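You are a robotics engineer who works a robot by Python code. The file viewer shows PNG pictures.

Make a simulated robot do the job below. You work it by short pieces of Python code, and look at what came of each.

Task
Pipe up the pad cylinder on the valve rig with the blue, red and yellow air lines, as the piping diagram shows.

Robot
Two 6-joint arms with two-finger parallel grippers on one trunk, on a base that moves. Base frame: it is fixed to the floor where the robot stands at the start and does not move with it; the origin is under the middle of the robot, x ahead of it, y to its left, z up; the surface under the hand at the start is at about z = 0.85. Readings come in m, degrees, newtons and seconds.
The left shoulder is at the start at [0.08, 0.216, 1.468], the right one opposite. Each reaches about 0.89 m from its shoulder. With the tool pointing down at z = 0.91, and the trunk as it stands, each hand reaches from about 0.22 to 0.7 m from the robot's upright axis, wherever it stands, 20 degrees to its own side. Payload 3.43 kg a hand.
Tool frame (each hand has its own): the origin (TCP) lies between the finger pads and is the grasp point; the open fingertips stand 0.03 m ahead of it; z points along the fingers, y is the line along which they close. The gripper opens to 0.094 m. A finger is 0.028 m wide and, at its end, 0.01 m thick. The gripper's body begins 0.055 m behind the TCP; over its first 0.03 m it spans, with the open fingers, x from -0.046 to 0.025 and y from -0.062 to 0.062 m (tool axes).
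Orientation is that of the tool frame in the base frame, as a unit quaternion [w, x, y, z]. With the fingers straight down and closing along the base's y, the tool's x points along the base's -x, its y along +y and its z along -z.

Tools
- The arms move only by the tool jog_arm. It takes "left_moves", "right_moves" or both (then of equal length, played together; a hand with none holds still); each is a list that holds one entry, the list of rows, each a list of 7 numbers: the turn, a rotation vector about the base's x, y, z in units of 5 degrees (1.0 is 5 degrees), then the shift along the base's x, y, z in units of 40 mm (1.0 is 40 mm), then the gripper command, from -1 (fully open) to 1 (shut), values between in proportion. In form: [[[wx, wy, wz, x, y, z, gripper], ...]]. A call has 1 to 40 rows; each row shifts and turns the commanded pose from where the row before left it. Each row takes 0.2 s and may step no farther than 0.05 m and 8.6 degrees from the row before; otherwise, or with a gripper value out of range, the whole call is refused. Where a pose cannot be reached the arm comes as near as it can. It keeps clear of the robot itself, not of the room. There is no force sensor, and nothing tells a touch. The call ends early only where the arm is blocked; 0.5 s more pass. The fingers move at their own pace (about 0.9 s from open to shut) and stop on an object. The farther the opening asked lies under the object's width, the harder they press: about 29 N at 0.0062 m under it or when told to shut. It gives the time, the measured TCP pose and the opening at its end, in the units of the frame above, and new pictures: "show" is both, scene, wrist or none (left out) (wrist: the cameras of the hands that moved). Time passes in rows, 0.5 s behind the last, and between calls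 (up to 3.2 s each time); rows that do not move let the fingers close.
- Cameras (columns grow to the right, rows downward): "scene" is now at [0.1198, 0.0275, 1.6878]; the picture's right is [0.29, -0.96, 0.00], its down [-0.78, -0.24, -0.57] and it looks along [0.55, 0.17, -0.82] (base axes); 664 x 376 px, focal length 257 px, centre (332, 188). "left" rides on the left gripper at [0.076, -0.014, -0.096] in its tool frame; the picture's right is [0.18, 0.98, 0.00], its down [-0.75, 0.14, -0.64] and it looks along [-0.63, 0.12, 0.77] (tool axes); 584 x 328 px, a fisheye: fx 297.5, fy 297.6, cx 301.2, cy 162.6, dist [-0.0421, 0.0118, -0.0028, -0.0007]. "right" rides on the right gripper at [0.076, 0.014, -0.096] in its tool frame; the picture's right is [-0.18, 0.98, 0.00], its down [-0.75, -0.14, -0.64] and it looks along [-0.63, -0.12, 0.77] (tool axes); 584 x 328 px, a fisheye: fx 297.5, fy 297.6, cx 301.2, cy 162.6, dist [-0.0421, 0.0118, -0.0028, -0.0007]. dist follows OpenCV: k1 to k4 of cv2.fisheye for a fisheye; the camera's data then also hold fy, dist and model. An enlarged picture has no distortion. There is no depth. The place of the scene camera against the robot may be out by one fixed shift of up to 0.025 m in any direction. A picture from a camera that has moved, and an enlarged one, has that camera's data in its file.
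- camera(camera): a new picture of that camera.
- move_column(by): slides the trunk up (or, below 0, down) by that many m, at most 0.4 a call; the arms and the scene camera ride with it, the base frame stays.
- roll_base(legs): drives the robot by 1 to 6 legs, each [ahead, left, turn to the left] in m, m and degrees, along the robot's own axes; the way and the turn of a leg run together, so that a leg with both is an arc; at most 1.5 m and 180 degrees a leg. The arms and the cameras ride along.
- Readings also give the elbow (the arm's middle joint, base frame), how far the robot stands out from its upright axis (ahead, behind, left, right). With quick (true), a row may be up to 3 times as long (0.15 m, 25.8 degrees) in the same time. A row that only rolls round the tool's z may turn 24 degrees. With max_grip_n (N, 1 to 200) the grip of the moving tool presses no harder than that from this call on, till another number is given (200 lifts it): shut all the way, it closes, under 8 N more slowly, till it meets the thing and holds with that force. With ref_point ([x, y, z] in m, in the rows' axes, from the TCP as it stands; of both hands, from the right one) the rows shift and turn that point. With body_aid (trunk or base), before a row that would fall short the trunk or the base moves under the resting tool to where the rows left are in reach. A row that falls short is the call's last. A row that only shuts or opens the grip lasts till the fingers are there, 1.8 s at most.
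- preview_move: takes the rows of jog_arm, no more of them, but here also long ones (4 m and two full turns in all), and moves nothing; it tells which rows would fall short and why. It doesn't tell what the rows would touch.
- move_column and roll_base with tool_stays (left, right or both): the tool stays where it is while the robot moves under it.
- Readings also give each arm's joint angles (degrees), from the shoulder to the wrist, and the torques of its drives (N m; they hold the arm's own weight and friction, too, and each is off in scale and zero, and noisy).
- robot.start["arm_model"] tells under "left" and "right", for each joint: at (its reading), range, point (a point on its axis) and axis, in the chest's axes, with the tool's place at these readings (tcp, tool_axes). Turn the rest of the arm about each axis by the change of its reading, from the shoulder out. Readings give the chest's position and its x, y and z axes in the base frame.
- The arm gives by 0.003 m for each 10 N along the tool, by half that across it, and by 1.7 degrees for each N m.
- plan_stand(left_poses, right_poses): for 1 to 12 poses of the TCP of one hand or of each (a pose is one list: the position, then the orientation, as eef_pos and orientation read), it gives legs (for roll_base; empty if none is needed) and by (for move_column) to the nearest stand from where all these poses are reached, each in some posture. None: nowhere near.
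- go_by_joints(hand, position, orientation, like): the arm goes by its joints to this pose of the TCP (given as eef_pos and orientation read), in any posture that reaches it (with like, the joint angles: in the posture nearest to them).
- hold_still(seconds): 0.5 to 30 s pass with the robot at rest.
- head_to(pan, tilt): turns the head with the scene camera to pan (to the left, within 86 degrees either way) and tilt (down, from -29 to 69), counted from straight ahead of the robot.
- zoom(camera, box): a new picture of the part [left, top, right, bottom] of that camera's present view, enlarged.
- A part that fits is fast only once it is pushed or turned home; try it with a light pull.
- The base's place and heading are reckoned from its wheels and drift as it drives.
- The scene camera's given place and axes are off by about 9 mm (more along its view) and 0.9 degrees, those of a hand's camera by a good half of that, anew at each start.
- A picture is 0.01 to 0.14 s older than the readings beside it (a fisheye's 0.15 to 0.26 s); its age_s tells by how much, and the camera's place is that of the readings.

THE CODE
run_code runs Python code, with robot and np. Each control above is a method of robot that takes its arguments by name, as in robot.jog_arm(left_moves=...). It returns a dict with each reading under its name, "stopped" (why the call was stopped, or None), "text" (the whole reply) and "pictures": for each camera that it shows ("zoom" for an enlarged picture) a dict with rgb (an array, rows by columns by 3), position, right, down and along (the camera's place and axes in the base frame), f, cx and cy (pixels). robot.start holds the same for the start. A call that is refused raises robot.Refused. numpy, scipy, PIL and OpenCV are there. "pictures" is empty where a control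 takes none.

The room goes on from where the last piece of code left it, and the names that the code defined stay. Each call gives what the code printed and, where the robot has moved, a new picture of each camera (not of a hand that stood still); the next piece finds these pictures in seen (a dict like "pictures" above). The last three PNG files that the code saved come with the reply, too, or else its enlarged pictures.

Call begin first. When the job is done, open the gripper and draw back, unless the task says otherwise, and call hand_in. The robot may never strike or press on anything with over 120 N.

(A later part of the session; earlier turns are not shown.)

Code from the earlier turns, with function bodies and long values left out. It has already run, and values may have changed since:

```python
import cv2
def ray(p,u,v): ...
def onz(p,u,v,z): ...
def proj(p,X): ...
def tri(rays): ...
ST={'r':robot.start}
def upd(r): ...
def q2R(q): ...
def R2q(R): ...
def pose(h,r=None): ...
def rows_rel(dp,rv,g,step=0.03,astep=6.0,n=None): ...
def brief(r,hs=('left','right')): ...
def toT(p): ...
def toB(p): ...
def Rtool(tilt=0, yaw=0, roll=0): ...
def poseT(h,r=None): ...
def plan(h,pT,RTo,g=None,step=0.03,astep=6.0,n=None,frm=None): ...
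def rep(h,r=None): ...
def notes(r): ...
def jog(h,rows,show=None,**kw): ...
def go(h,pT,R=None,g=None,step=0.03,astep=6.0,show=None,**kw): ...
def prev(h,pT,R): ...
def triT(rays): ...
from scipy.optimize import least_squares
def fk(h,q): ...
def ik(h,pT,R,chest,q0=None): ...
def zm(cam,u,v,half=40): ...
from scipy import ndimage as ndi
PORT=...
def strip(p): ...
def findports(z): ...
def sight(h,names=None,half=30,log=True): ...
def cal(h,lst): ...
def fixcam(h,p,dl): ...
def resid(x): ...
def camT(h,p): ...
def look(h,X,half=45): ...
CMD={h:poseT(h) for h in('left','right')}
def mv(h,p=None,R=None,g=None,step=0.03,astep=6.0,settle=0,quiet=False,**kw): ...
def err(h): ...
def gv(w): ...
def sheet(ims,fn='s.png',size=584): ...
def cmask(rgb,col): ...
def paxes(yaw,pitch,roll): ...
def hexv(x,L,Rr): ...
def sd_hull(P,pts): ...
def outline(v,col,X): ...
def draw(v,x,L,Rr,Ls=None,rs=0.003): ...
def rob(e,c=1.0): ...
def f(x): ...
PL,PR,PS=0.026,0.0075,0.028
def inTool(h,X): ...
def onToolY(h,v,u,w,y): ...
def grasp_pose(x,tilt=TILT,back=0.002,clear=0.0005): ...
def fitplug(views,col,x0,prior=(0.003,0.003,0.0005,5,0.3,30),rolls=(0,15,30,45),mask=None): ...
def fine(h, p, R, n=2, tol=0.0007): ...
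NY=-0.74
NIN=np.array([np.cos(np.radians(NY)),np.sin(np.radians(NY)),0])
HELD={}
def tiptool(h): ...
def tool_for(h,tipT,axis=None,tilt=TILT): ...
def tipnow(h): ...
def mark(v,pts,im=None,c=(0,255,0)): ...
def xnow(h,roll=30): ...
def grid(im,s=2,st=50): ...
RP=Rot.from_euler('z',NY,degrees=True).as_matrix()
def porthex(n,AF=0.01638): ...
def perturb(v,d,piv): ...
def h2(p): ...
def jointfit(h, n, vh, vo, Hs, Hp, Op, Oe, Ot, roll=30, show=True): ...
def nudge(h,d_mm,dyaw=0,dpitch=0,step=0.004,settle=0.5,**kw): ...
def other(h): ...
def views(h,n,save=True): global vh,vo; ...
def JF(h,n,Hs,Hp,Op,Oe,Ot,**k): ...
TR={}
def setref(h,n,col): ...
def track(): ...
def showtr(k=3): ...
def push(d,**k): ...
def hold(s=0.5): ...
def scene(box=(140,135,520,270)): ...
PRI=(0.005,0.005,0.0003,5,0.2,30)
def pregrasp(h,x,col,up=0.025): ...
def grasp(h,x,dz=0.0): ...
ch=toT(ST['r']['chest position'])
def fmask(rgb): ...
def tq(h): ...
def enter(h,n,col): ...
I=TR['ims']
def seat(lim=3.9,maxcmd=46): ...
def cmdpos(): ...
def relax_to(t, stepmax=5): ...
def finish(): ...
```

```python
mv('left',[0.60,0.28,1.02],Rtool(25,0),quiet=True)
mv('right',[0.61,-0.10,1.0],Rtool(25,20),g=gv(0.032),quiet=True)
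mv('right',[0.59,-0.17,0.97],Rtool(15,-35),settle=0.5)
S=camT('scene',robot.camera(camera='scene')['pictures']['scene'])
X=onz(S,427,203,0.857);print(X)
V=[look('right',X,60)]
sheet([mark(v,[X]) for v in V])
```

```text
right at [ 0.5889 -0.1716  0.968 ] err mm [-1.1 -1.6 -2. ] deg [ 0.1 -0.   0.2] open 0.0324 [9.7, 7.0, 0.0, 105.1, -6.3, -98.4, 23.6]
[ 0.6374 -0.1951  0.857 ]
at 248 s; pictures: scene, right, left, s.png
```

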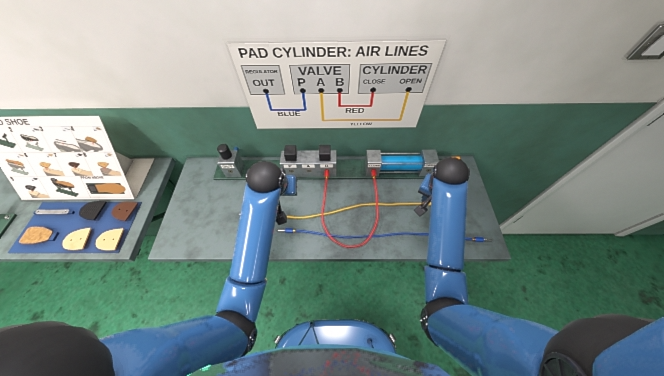

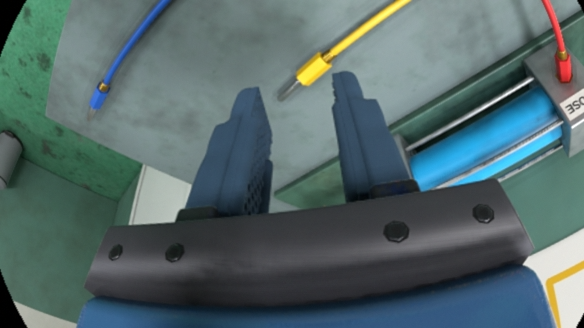

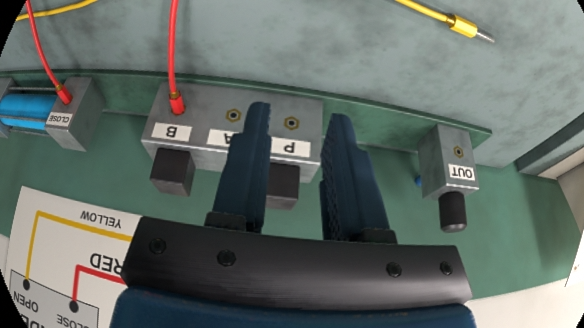

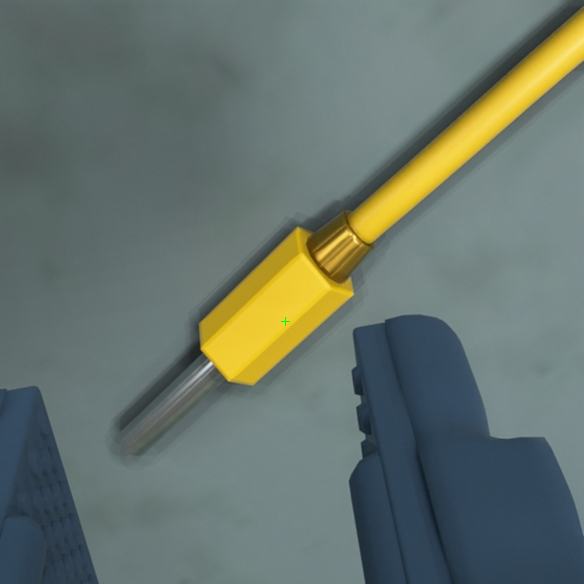

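```python
def outline2(v,col,x,band=14):
    m=ndi.binary_opening(cmask(v['rgb'],col),iterations=1)
    cs=cv2.findContours(m.astype(np.uint8),cv2.RETR_EXTERNAL,cv2.CHAIN_APPROX_NONE)[0]
    c=np.vstack([k[:,0] for k in cs if len(k)>60]).astype(float)
    d=sd_hull(proj(v,hexv(x,PL,PR)),c)
    a=np.radians(np.arange(12)*30);A=paxes(*x[3:6])
    fer=np.vstack([np.stack([0*a+s,r*np.cos(a),r*np.sin(a)],1) for s,r in((-PL/2,0.006),(-PL/2-0.03,0.006))])@A.T+x[:3]
    return c[(abs(d)<band)&(sd_hull(proj(v,fer),c)>2)][::2]
def fitplug(views,col,x0,prior=PRI,rolls=(0,15,30,45)):
    xc=np.array(x0,float)
    for band in(22,10,5):
        OL=[outline2(v,col,xc,band) for v in views]
        def f(x):
            return np.r_[np.concatenate([rob(sd_hull(proj(v,hexv(x[:6],0.0257,0.0074)),o)+0.7)*0.3 for v,o in zip(views,OL)]),(x[:6]-x0)/np.array(prior)]
        b=min((least_squares(f,np.r_[xc[:5],ro],x_scale=[.001]*3+[1,1,3]) for ro in rolls),key=lambda s:s.cost);xc=b.x
    print('plug',xc,'cost',round(b.cost,1),[len(o) for o in OL]);return xc
def init(v,uc,ut):
    c0=onz(v,*uc,0.857);t0=onz(v,*ut,0.857);return np.r_[c0,np.degrees(np.arctan2(*(t0-c0)[1::-1])),0,30]
x1=fitplug([V[0]],'yellow',init(V[0],(276,306),(127,443)))
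v,x2=pregrasp('right',x1,'yellow')
sheet([draw(V[0],x1,PL,PR,PS),draw(v,x2,PL,PR,PS)])
```

```text
plug [  0.634   -0.1947   0.8571 -86.8529  -0.0013  30.5213] cost 1.4 [149]
right at [ 0.633  -0.1822  0.9085] err mm [-0.2 -1.7  0. ] deg [-0.2 -0.3  0.1] open 0.0324 [4.4, 18.1, 0.0, 77.9, -19.9, -92.9, 80.9]
plug [  0.6334  -0.1938   0.857  -87.0125  -0.0063  30.2574] cost 1.7 [269]
at 251 s; pictures: scene, right, s.png
```

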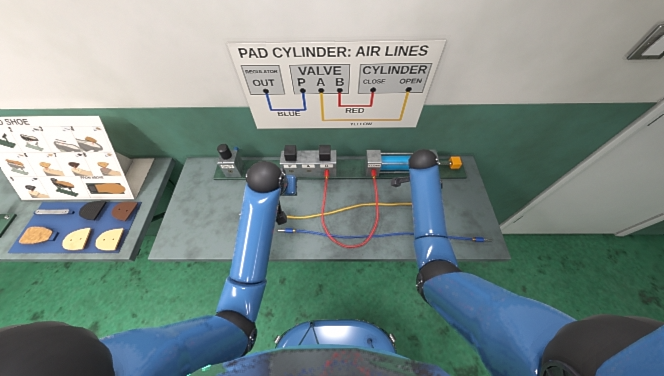

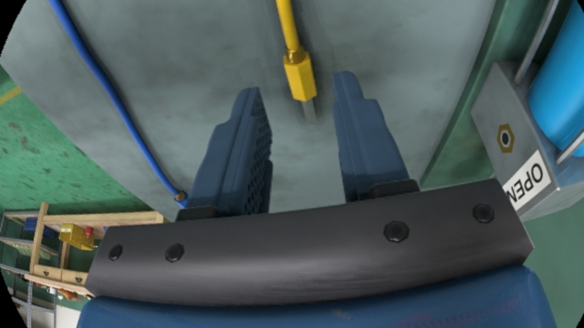

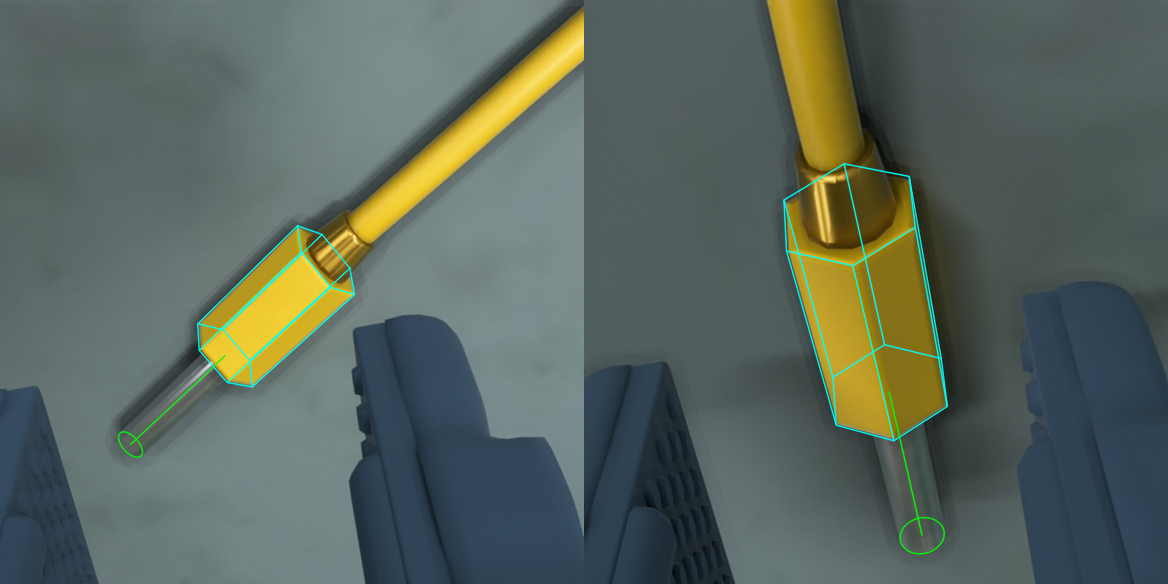

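```python
CMD['right']=(CMD['right'][0]+np.array([-0.8,-1.2,0])/1000,CMD['right'][1])
xm=(x1+x2)/2
grasp('right',xm)
```

```text
right at [ 0.6331 -0.1802  0.8836] err mm [ 0.2 -0.1  0.6] deg [-0.2 -0.3  0.2] open 0.0324 [4.2, 18.5, 0.0, 72.9, -19.9, -88.6, 82.7]
[-0.61, 16.02, -1.51, 6.22, -0.49, 0.05, 0.02]
right at [ 0.633  -0.1802  0.8829] err mm [ 0.1 -0.2 -0.1] deg [-0.2 -0.3  0.2] open 0.0137 [4.2, 18.6, 0.0, 72.7, -19.9, -88.6, 82.7]
right at [ 0.6318 -0.179   0.9138] err mm [-1.1  1.   0.8] deg [-0.2 -0.3  0.2] open 0.0137 [4.1, 18.2, 0.0, 78.6, -19.9, -93.8, 81.0]
[-0.66, 15.54, -1.57, 5.99, -0.49, 0.11, -0.02]
(array([-0.0045,  0.    ,  0.0292]), array([-0.9397,  0.    ,  0.342 ]))
at 256 s; pictures: scene, right, s.png
```

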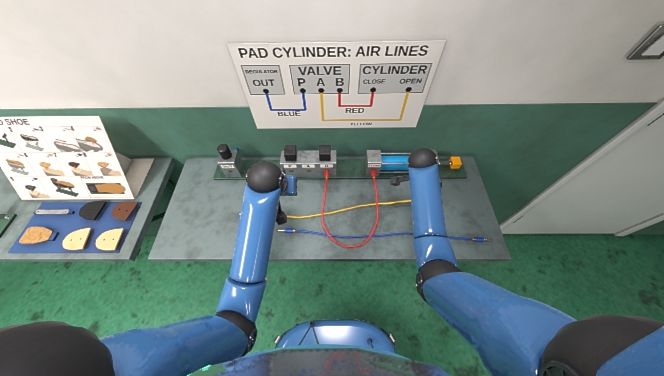

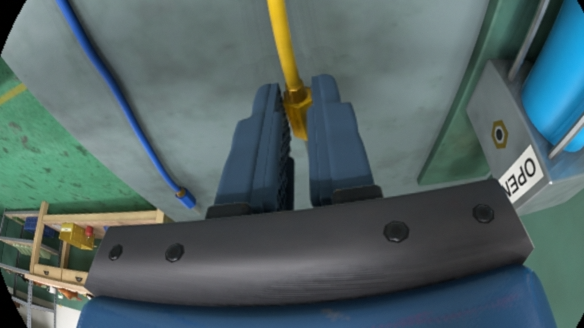

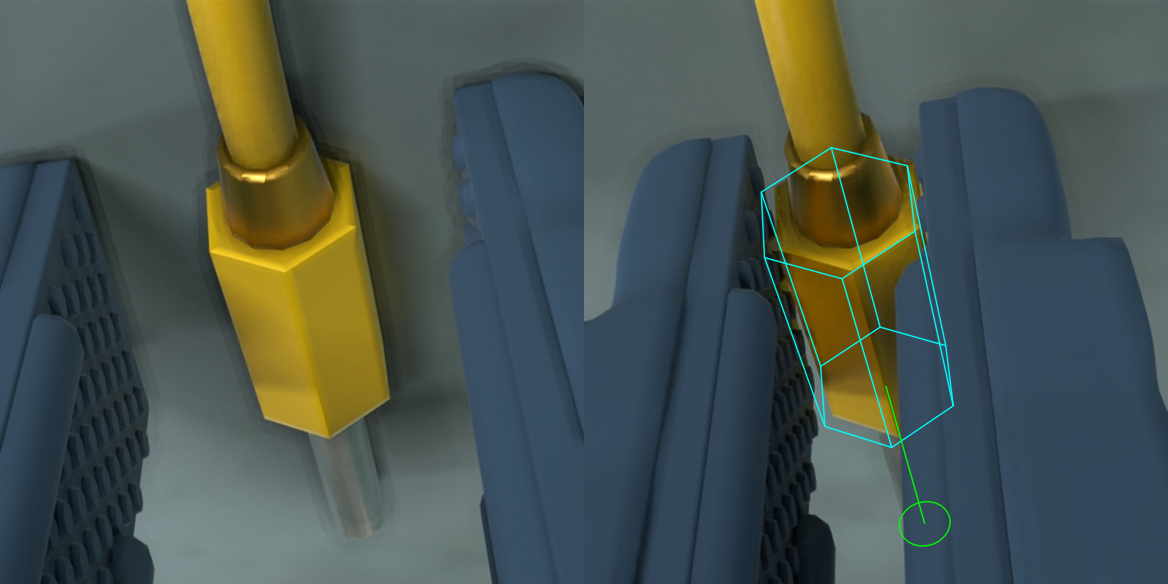

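```python
p,R=tool_for('right',PORT['OPEN']-0.025*NIN)
mv('right',[0.64,-0.21,0.935],Rtool(20,-45),step=0.015,astep=5,quiet=True)
mv('right',p+[-0.01,0,0.005],R,step=0.015,astep=5,quiet=True)
mv('right',p,R,step=0.01,settle=0.5)
print(ik('left',np.array([0.655,-0.055,0.968]),Rtool(30,-72),ch))
mv('left',[0.61,0.10,1.01],Rtool(28,-40),g=-1.0,quiet=True)
mv('left',[0.655,-0.055,0.968],Rtool(30,-72),settle=0.5)
vo=look('left',PORT['OPEN']-0.02*NIN,45)
sheet([mark(vo,[PORT['OPEN']],draw(vo,xnow('right'),PL,PR,PS))],size=800)
```

```text
right at [ 0.6665 -0.2106  0.9243] err mm [-1.6  1.6 -0.7] deg [ 0.2 -0.1 -0.1] open 0.0137 [17.3, 16.3, 0.0, 83.5, 5.8, -80.5, -16.3]
(array([-34.,  35.,  59.,  19., -71., -41.]), 0.0)
left at [ 0.6553 -0.055   0.9704] err mm [0.3 0.  2.4] deg [-0.2  0.4 -0. ] open 0.0937 [-33.9, 35.0, 0.0, 59.0, 19.6, -70.8, -40.9]
at 266 s; pictures: scene, right, left, s.png
```

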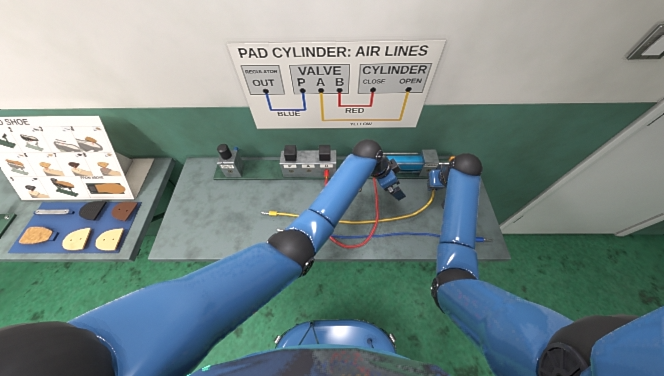

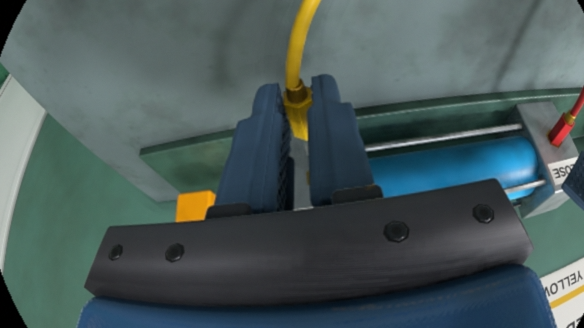

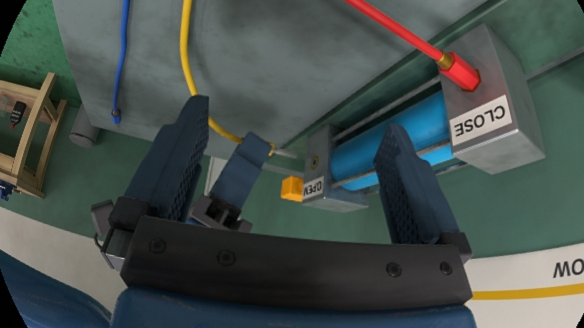

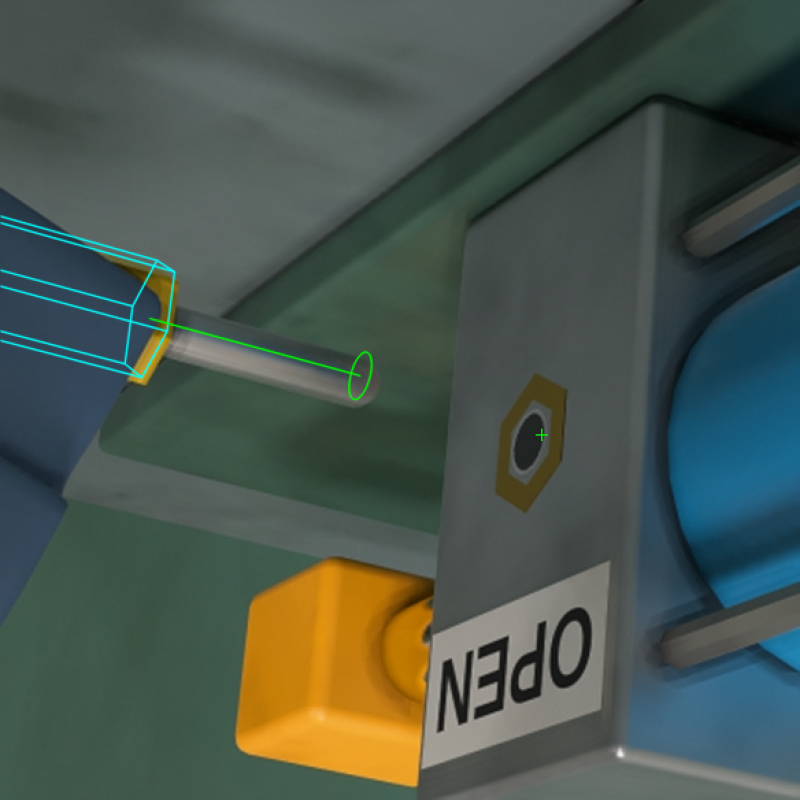

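```python
nudge('right',[16,0,0],step=0.006)
views('right','OPEN')
```

```text
right at [ 0.6833 -0.2129  0.9237] err mm [-0.8 -0.5 -1.3] deg [ 0.1 -0.  -0.1] open 0.0137 [16.7, 18.9, 0.0, 79.5, 5.6, -79.1, -15.9]
at 268 s; pictures: scene, right, a.png, b.png
```

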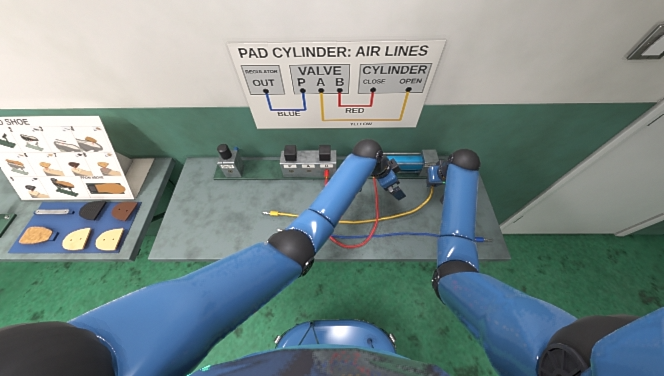

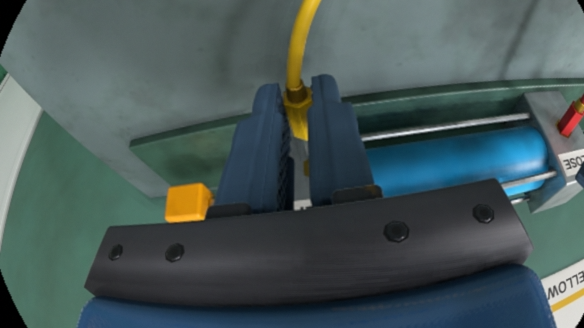

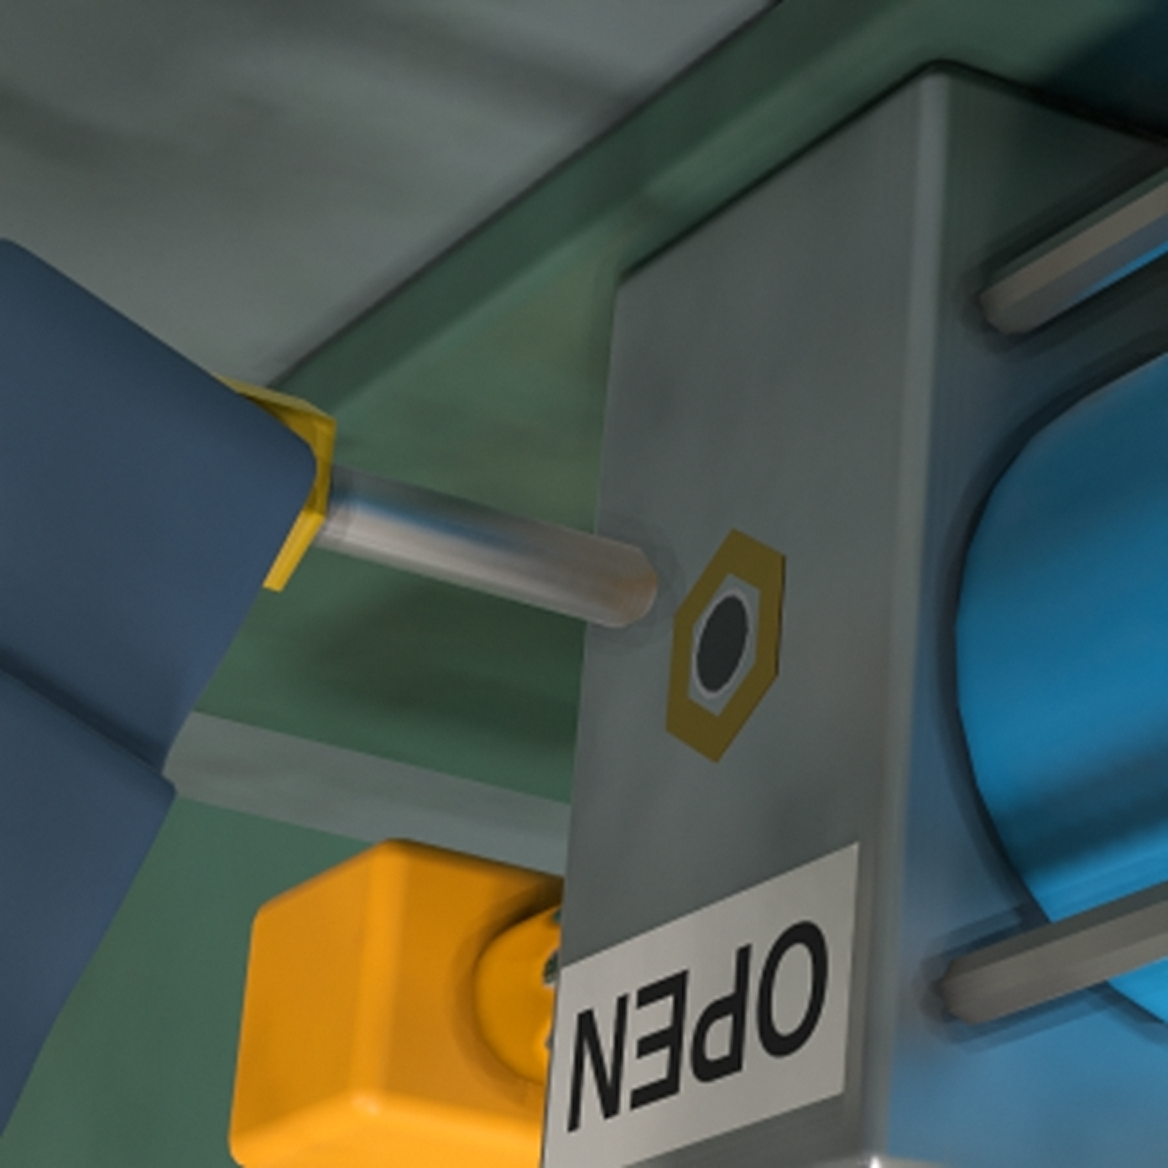

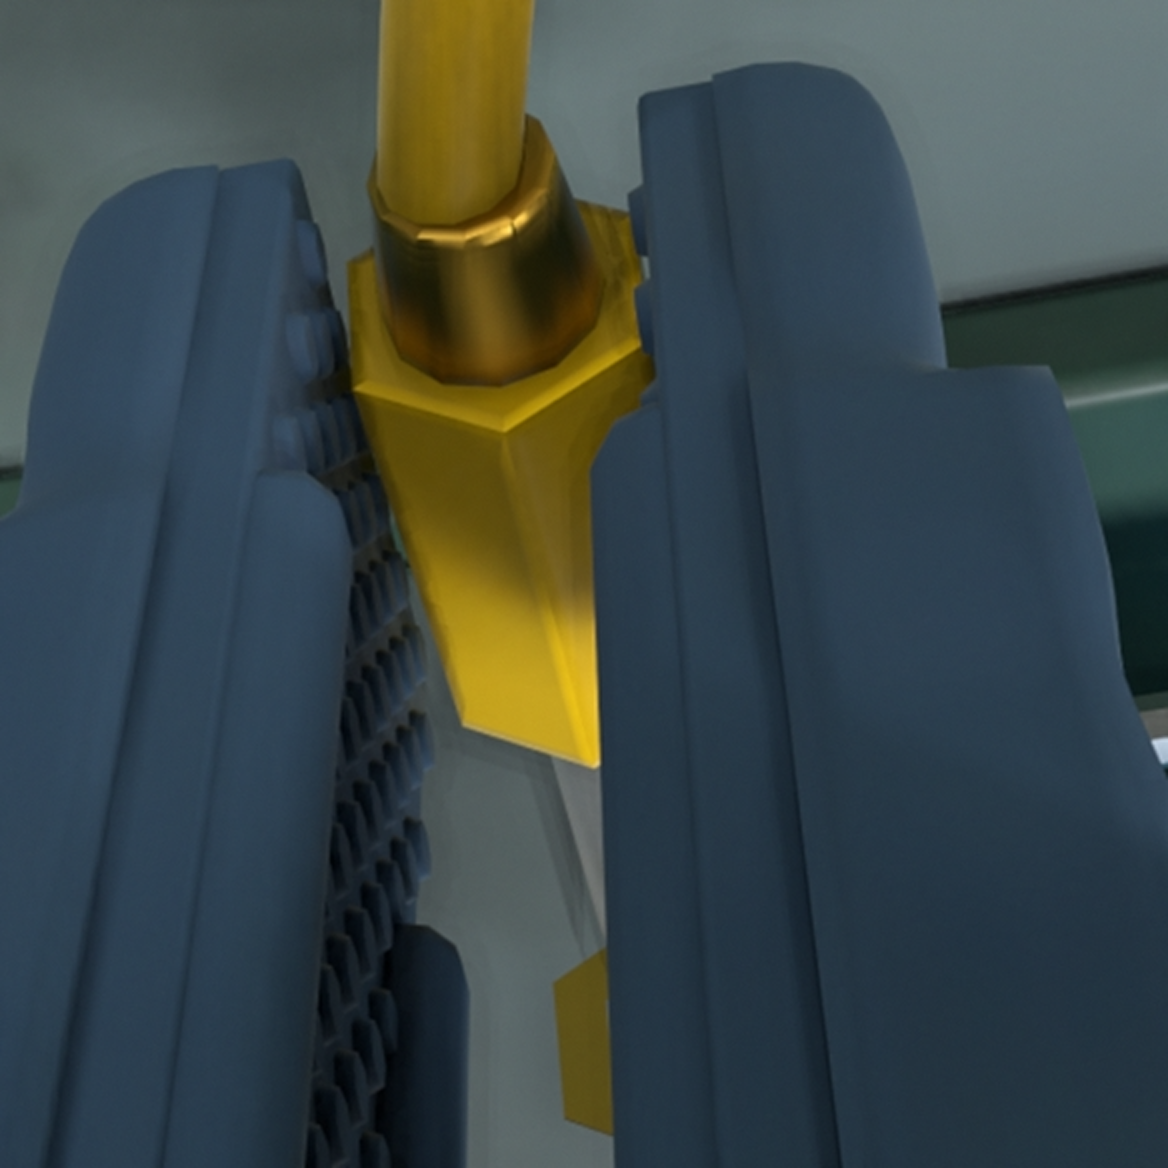

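```python
xx,held=JF('right','OPEN',{3:(348,262),2:(355,388),1:(504,432),8:(464,724),7:(594,767)},{3:(554,986),2:(565,1118)},(722,643),[(338,465),(635,545),(320,545),(612,627)],(628,586),show=False)
def correct(h,n,xx,held,gap=4.0):
    HELD[h]=held
    ax=paxes(*xx[3:6])[:,0];e=(xx[:3]+ax*(PL/2+PS)-PORT[n])@RP*1000
    nudge(h,[-gap-e[0],-e[1],-e[2]],dyaw=-0.8*(xx[3]-NY),dpitch=-0.8*xx[4],step=0.002)
correct('right','OPEN',xx,held)
views('right','OPEN')
```

```text
cost 3.3 tip-port mm [-8.56 -0.51 -2.63] yaw,pitch,roll [-0.32  0.21 30.84] dims [25.7134  7.3974  3.0785]
 holder corr [0.0006 0.0008 0.0001 0.006  0.0748 0.0878] obs corr [ 0.0004  0.0006 -0.0009  0.1291 -0.0773  0.0302]
 held (array([-0.0046, -0.0006,  0.031 ]), array([-0.9411, -0.0059,  0.3381]))
right at [ 0.6891 -0.2131  0.9264] err mm [ 0.4 -0.9 -1.4] deg [ 0.2 -0.2  0. ] open 0.0137 [16.7, 19.7, 0.0, 79.0, 5.8, -79.4, -16.4]
at 269 s; pictures: scene, right, a.png, b.png
```

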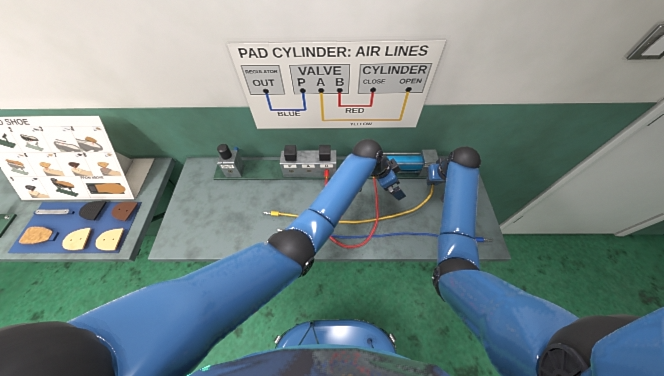

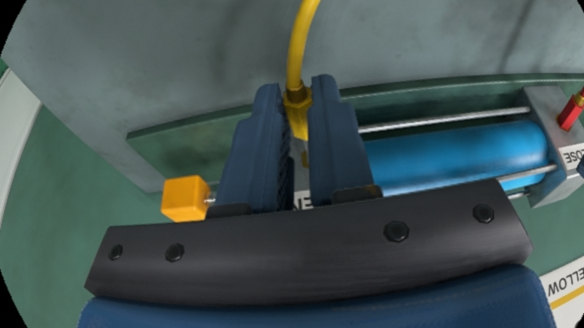

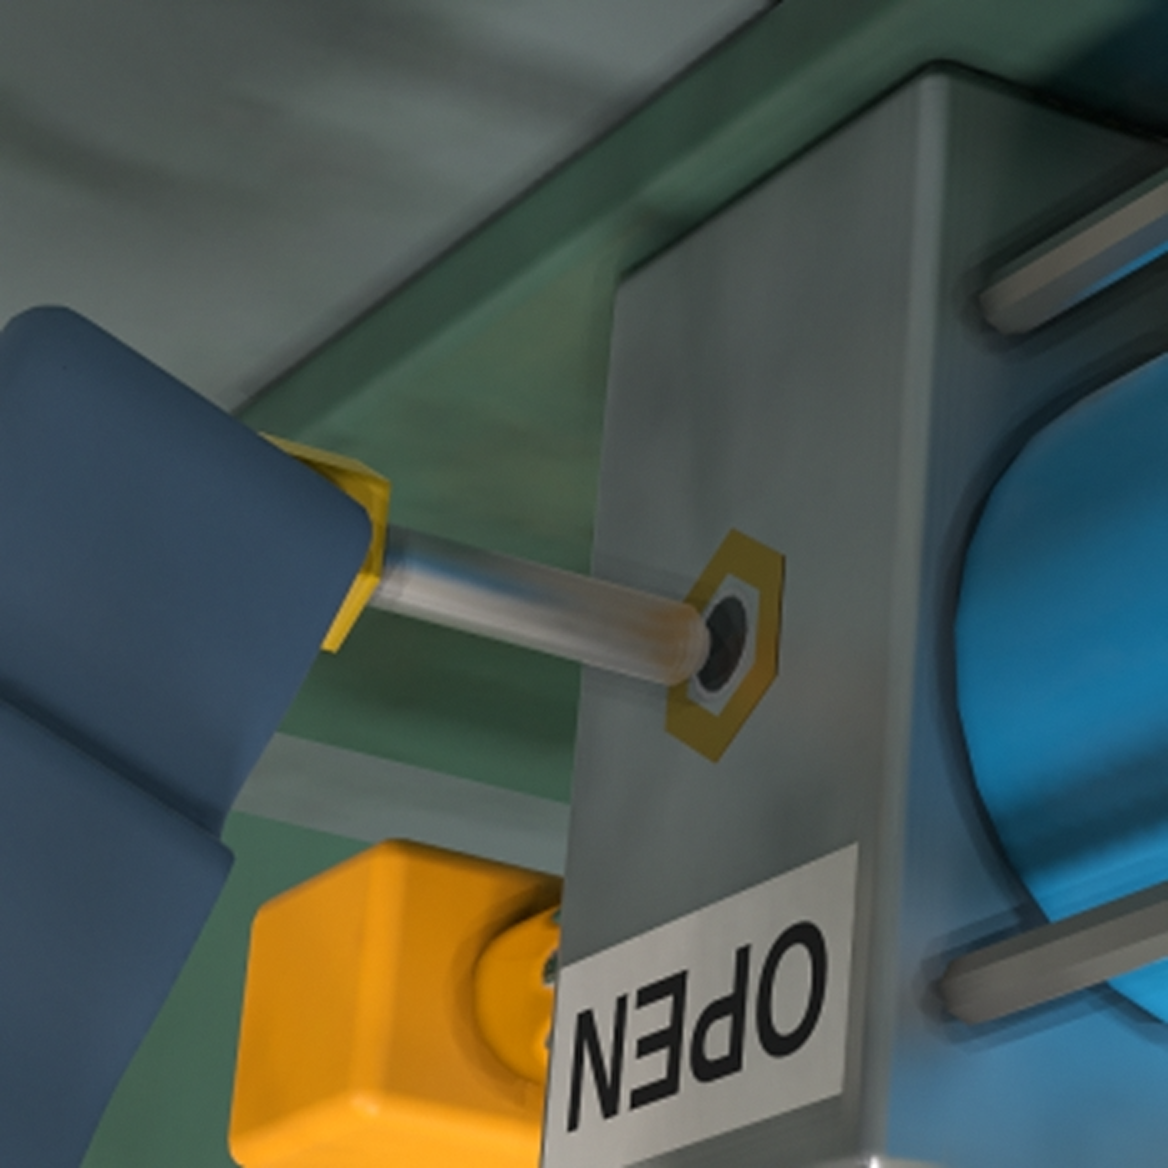

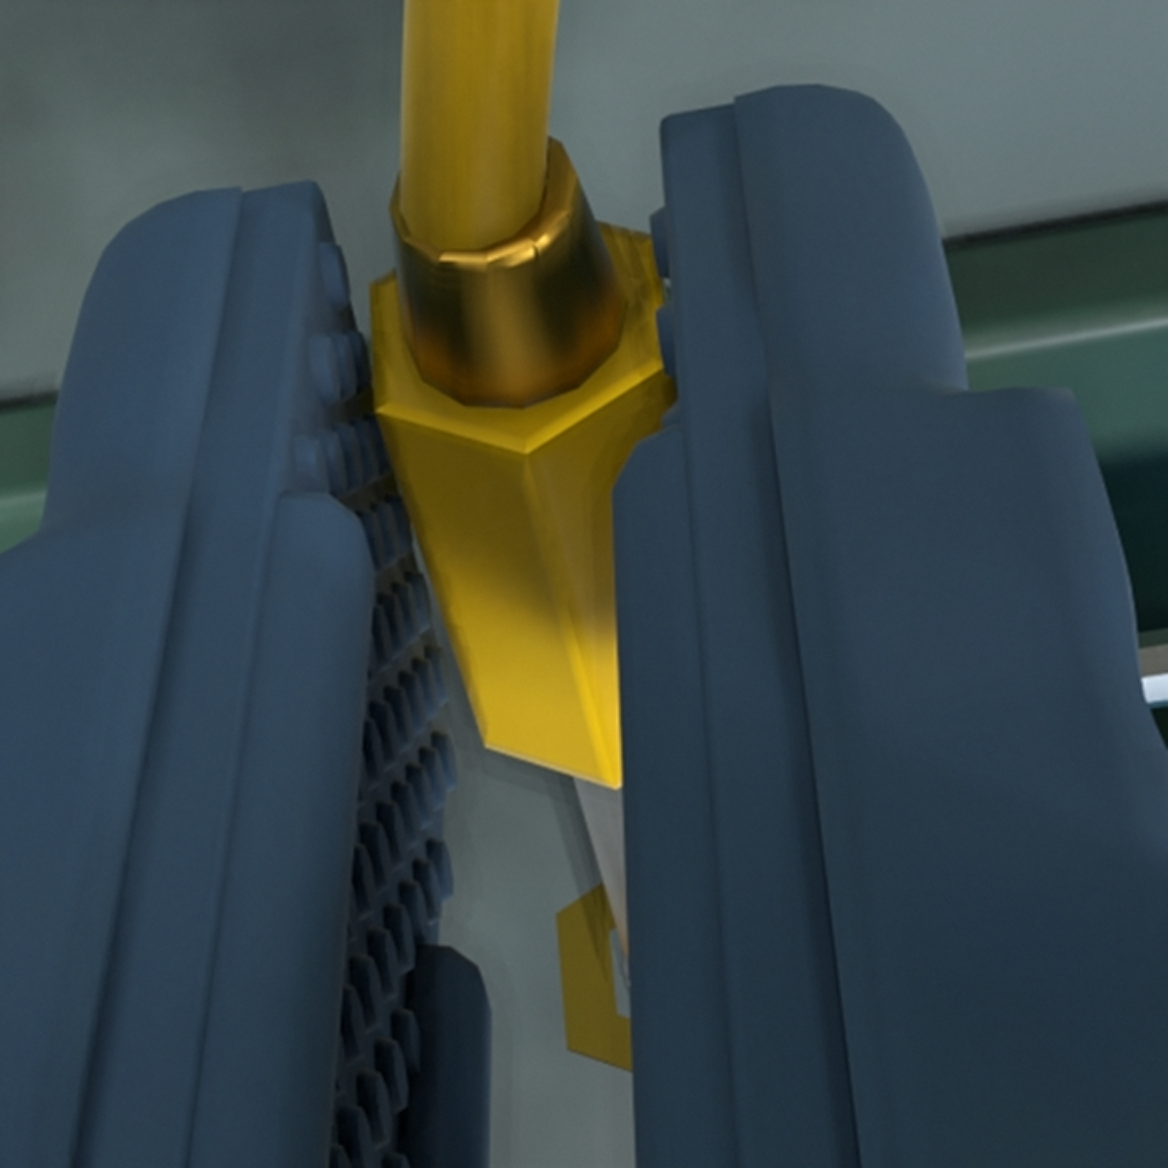

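```python
xx,held=JF('right','OPEN',{3:(370,284),2:(377,410),1:(526,453),8:(486,745),7:(616,788)},{3:(556,915),2:(567,1049)},(722,643),[(392,526),(688,603),(374,606),(668,685)],(682,644),show=False)
def trim(h,n,xx):
    ax=paxes(*xx[3:6])[:,0];e=(xx[:3]+ax*(PL/2+PS)-PORT[n])@RP*1000
    assert abs(e[1])<1.5 and abs(e[2])<1.5
    nudge(h,[0,-e[1],-e[2]],quiet=True)
trim('right','OPEN',xx)
ok=enter('right','OPEN','yellow');I=TR['ims'];TR['ims']=[I[0],I[len(I)//2],I[-1]];showtr()
```

```text
cost 2.7 tip-port mm [-3.38 -0.58  0.77] yaw,pitch,roll [ 0.03  0.06 30.47] dims [25.7164  7.349   3.073 ]
 holder corr [0.0007 0.0002 0.0003 0.0027 0.0364 0.0311] obs corr [ 0.0005  0.0006 -0.001   0.1306 -0.076   0.0318]
 held (array([-0.0041, -0.0003,  0.0301]), array([-0.9398, -0.0051,  0.3417]))
cmd 0.0 finger 0.0 lag 0.0 | sleeve px 0 | open 0.0137 [-0.56, 16.74, -1.38, 6.68, 0.05, 0.42, 0.01]
cmd 2.5 finger 3.0 lag -0.5 | sleeve px 0 | open 0.0137 [-0.46, 17.04, -1.69, 6.59, -0.02, 0.4, -0.05]
cmd 5.0 finger 6.0 lag -1.0 | sleeve px 0 | open 0.0137 [-0.28, 16.0, -1.74, 6.77, -0.04, 0.25, -0.03]
cmd 7.5 finger 7.9 lag -0.4 | sleeve px 0 | open 0.0137 [-0.55, 16.21, -1.24, 6.2, 0.02, 0.39, 0.04]
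cmd 10.0 finger 10.9 lag -0.9 | sleeve px 0 | open 0.0137 [-0.77, 15.84, -1.43, 6.46, 0.09, 0.32, -0.01]
at 275 s; pictures: scene, right, s.png
```

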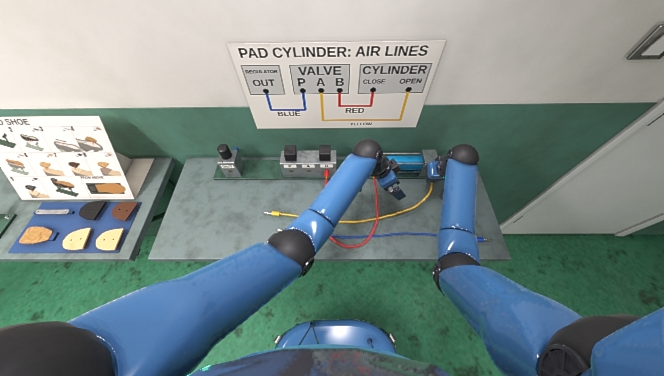

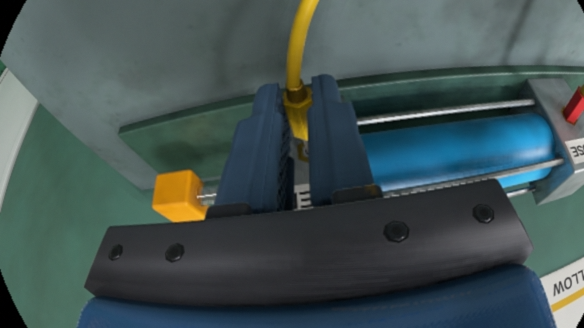

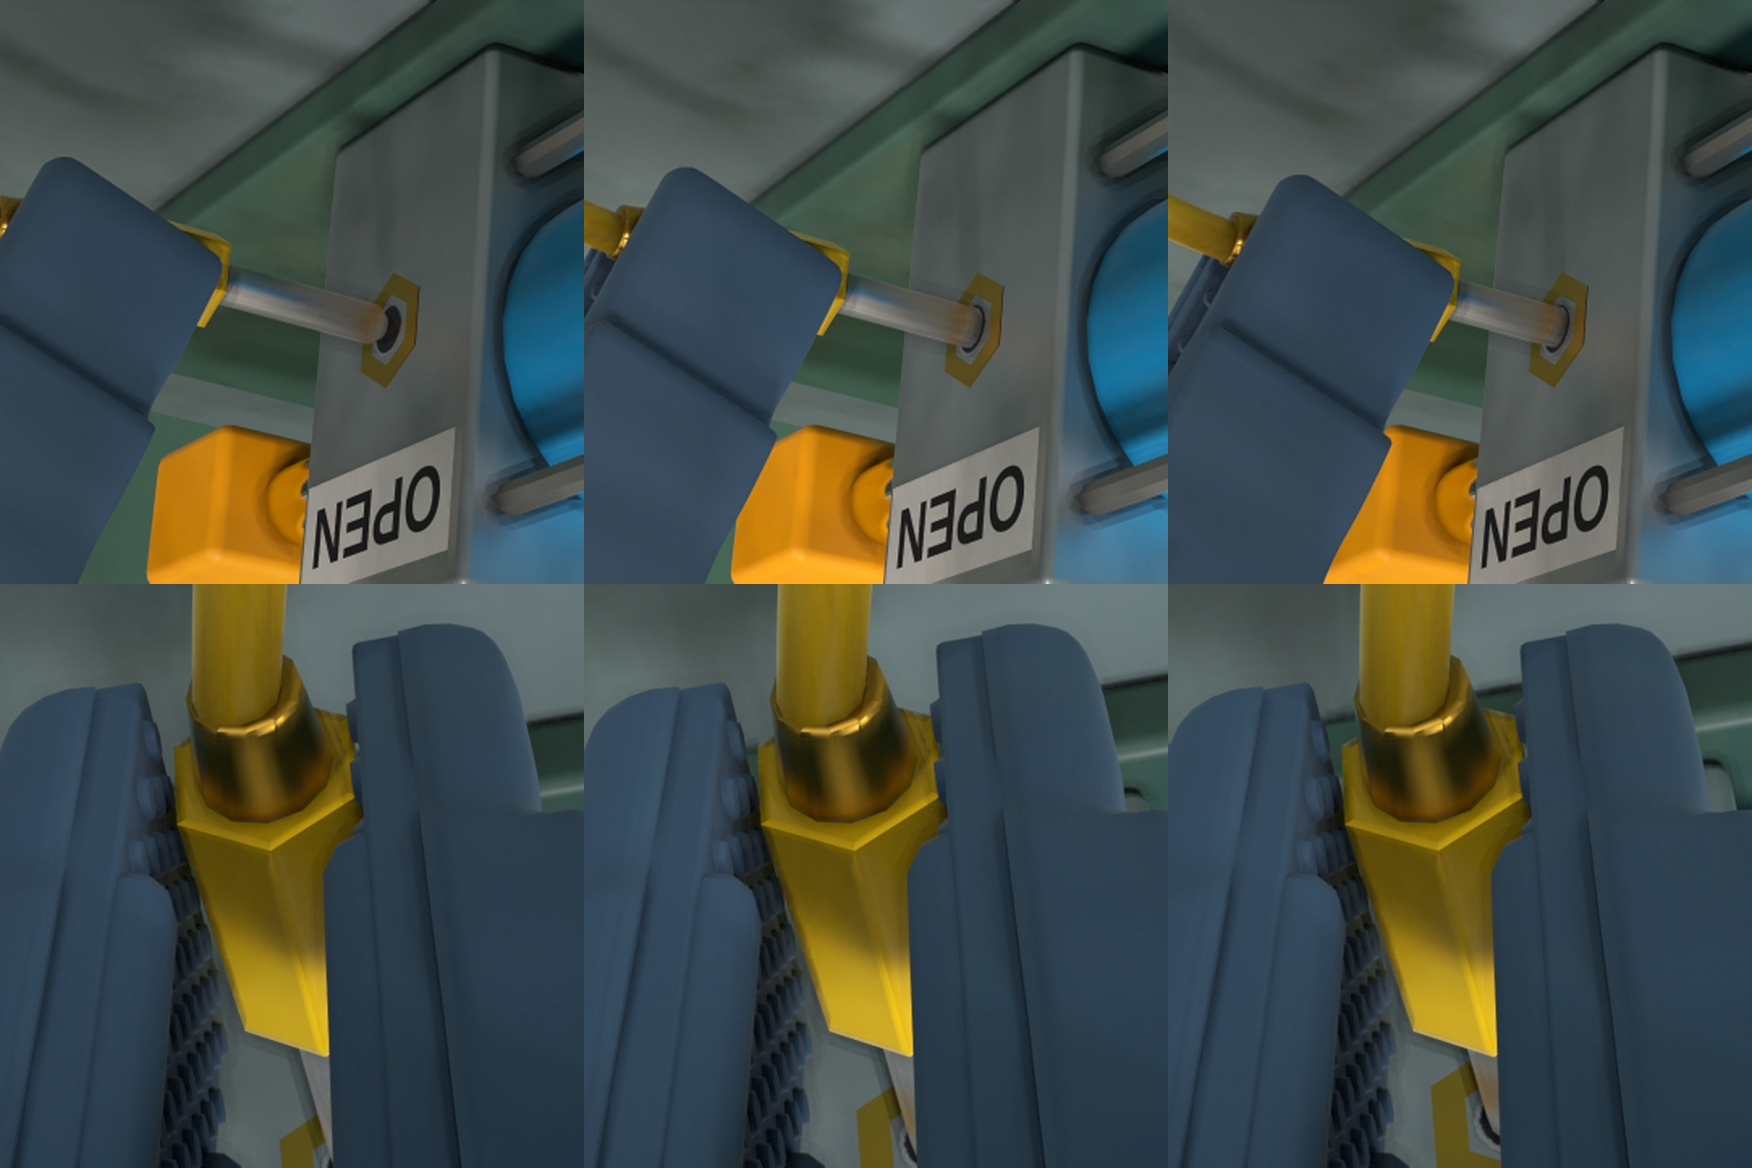

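```python
seat();showtr()
```

```text
cmd 14.0 finger 14.1 lag -0.1 | sleeve px 1 | open 0.0137 [-1.52, 18.1, -1.79, 6.7, 0.38, 0.92, 0.02]
cmd 18.0 finger 18.4 lag -0.4 | sleeve px 6 | open 0.0137 [-1.32, 17.68, -1.36, 6.92, 0.29, 0.73, -0.07]
cmd 22.0 finger 21.3 lag 0.7 | sleeve px 2 | open 0.0137 [-1.76, 20.59, -1.03, 7.61, 0.51, 1.59, -0.02]
cmd 26.0 finger 23.3 lag 2.7 | sleeve px 1 | open 0.0137 [-2.37, 21.79, -1.72, 7.49, 0.7, 2.17, -0.02]
cmd 30.0 finger 27.5 lag 2.5 | sleeve px 3 | open 0.0137 [-2.66, 22.68, -1.24, 8.26, 0.84, 2.21, -0.1]
cmd 32.0 finger 29.7 lag 2.3 | sleeve px 3 | open 0.0137 [-2.06, 23.44, -1.3, 8.21, 0.85, 2.3, -0.02]
cmd 34.0 finger 32.2 lag 1.8 | sleeve px 32 | open 0.0137 [-2.44, 22.21, -1.32, 7.37, 0.8, 2.22, 0.0]
cmd 36.0 finger 33.9 lag 2.1 | sleeve px 3 | open 0.0137 [-2.42, 22.24, -1.08, 7.67, 0.72, 2.25, -0.07]
cmd 38.0 finger 34.3 lag 3.7 | sleeve px 3 | open 0.0137 [-3.01, 23.6, -1.68, 7.83, 0.84, 2.6, -0.03]
cmd 40.0 finger 34.7 lag 5.3 | sleeve px 4 | open 0.0137 [-3.06, 25.09, -1.34, 8.5, 1.11, 3.32, -0.01]
cmd 42.0 finger 34.7 lag 7.3 | sleeve px 5 | open 0.0137 [-3.69, 27.92, -1.43, 9.52, 1.35, 4.3, -0.02]
cmd 44.0 finger 35.2 lag 8.8 | sleeve px 6 | open 0.0137 [-4.36, 29.18, -1.14, 9.57, 1.59, 5.08, -0.04]
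at 288 s; pictures: scene, right, left, s.png
```

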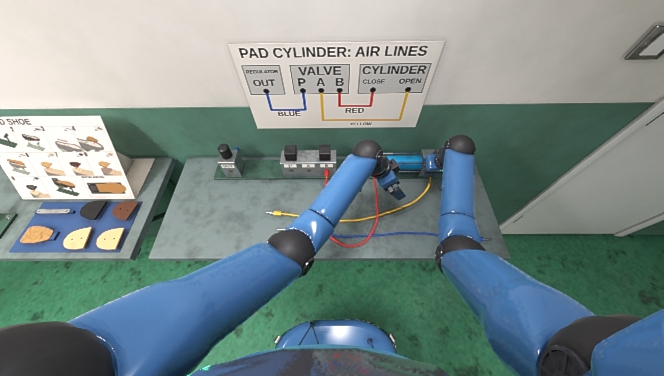

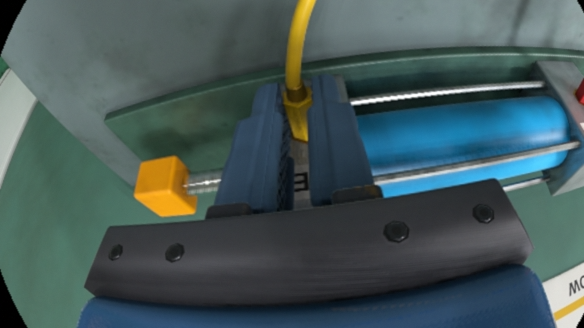

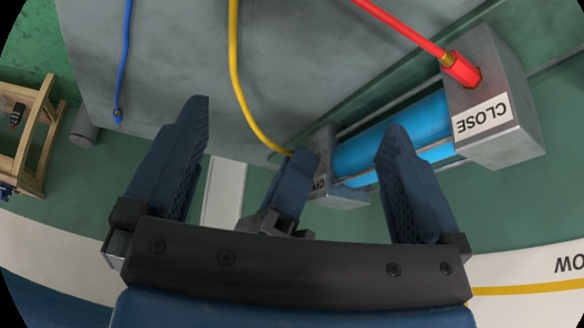

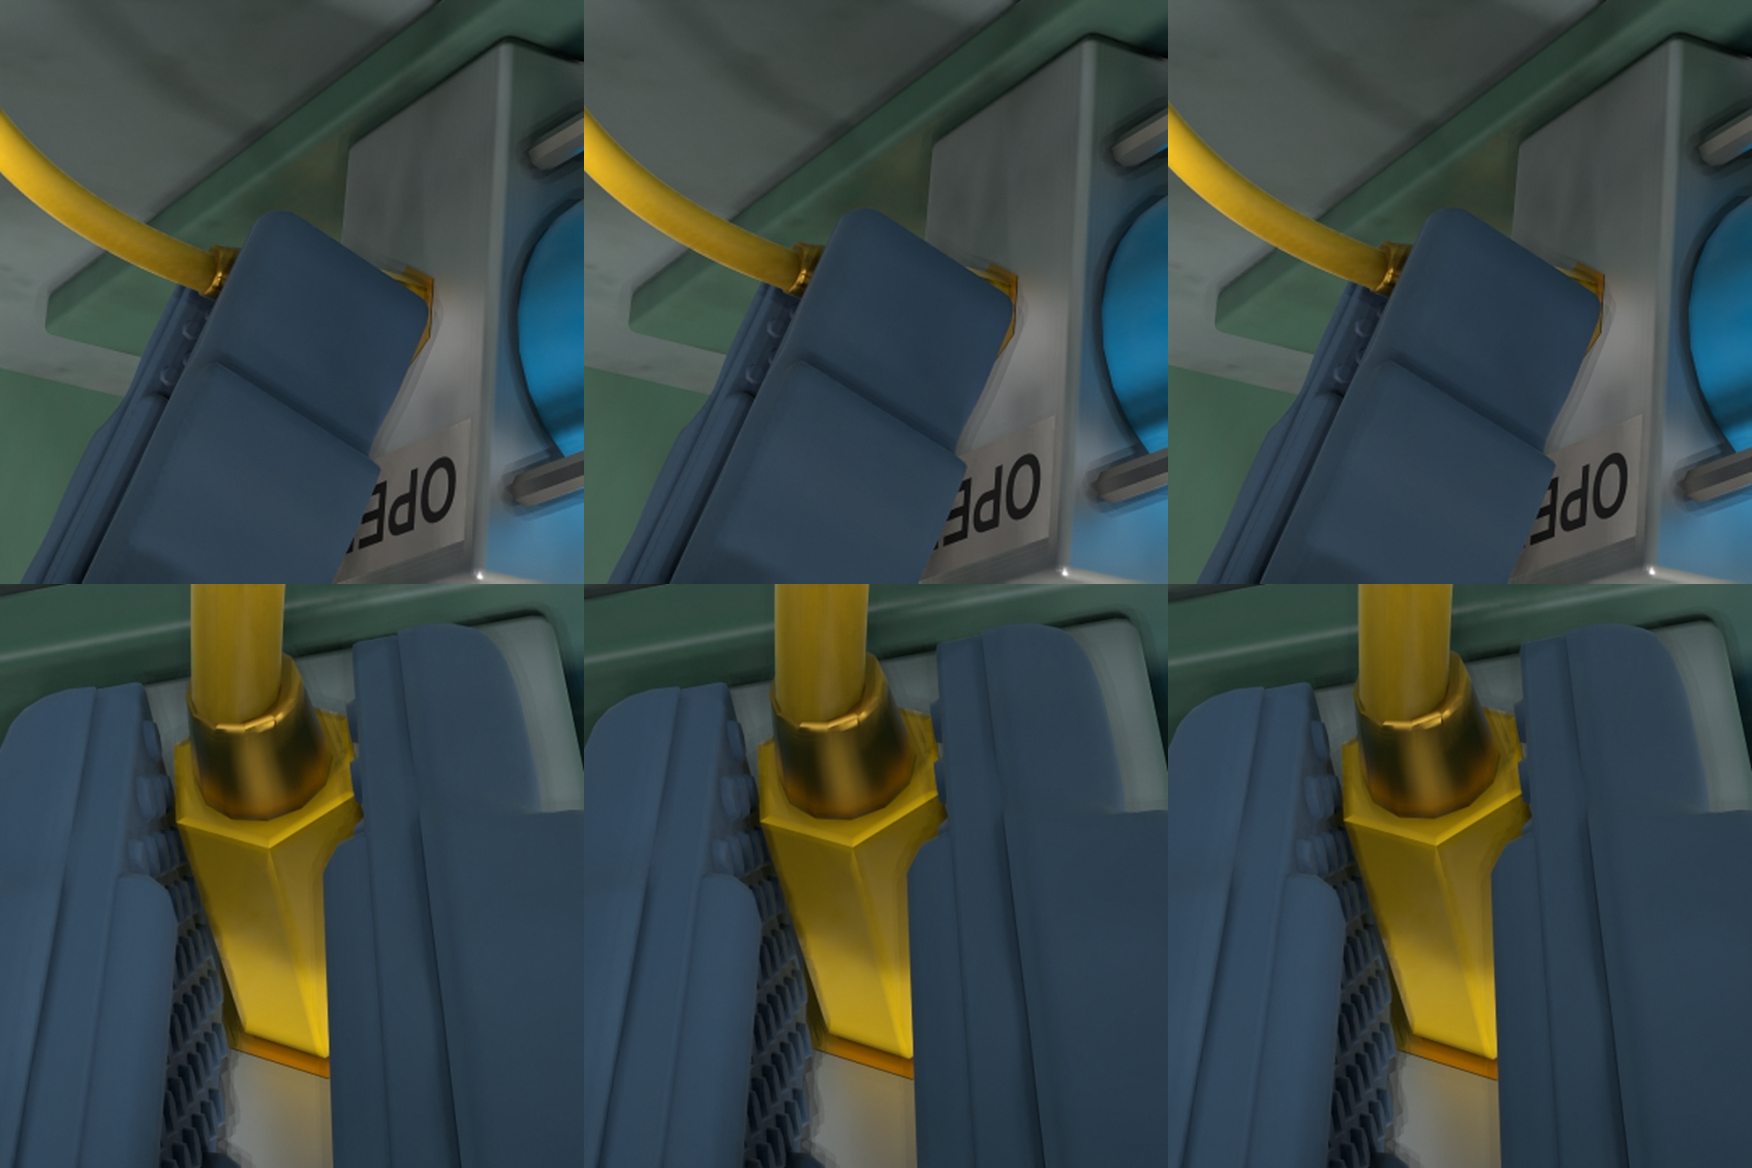

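```python
finish()
```

```text
cmd 39.0 finger 34.1 lag 4.9 | sleeve px 6 | open 0.0137 [-3.76, 24.56, -1.5, 8.74, 1.5, 3.48, -0.05]
cmd 34.0 finger 33.2 lag 0.8 | sleeve px 8 | open 0.0137 [-2.76, 19.95, -1.21, 7.29, 0.93, 1.49, -0.11]
cmd 29.0 finger 32.2 lag -3.2 | sleeve px 10 | open 0.0137 [-1.62, 15.92, -1.83, 6.16, 0.45, -0.3, -0.1]
cmd 34.0 finger 33.4 lag 0.6 | sleeve px 9 | open 0.0137 [-2.02, 20.39, -1.38, 7.07, 0.53, 1.19, -0.07]
cmd 38.3 finger 34.5 lag 3.8 | sleeve px 7 | open 0.0137 [-3.09, 23.17, -1.4, 7.19, 0.94, 2.53, 0.01]
cmd 33.3 finger 32.9 lag 0.4 | sleeve px 7 | open 0.0137 [-1.78, 19.67, -1.3, 7.26, 0.47, 1.25, -0.08]
cmd 31.4 finger 32.3 lag -0.9 | sleeve px 8 | open 0.0137 [-0.14, 18.14, -1.61, 6.95, 0.02, 0.31, 0.02]
cmd 32.1 finger 32.7 lag -0.6 | sleeve px 7 | open 0.0137 [-0.36, 21.25, -1.33, 8.11, 0.12, 0.93, 0.02]
cmd 31.1 finger 32.2 lag -1.1 | sleeve px 7 | open 0.0137 [-0.18, 19.83, -1.44, 8.0, -0.02, 0.61, 0.0]
cmd 31.1 finger 36.3 lag -5.2 | sleeve px 64 | open 0.0297 [-0.78, 18.05, -1.17, 7.02, 0.02, 0.36, 0.01]
right at [ 0.6792 -0.2129  0.9862] err mm [-0.7 -0.9 -0.8] deg [0.3 0.1 0.2] open 0.0297 [16.9, 19.7, 0.0, 89.8, 5.8, -90.3, -15.4]
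cmd -8.9 finger 59.9 lag -68.8 | sleeve px -165 | open 0.0297 [-0.73, 16.46, -1.77, 6.07, 0.07, 0.45, 0.02]
at 304 s; pictures: scene, right, s.png
```

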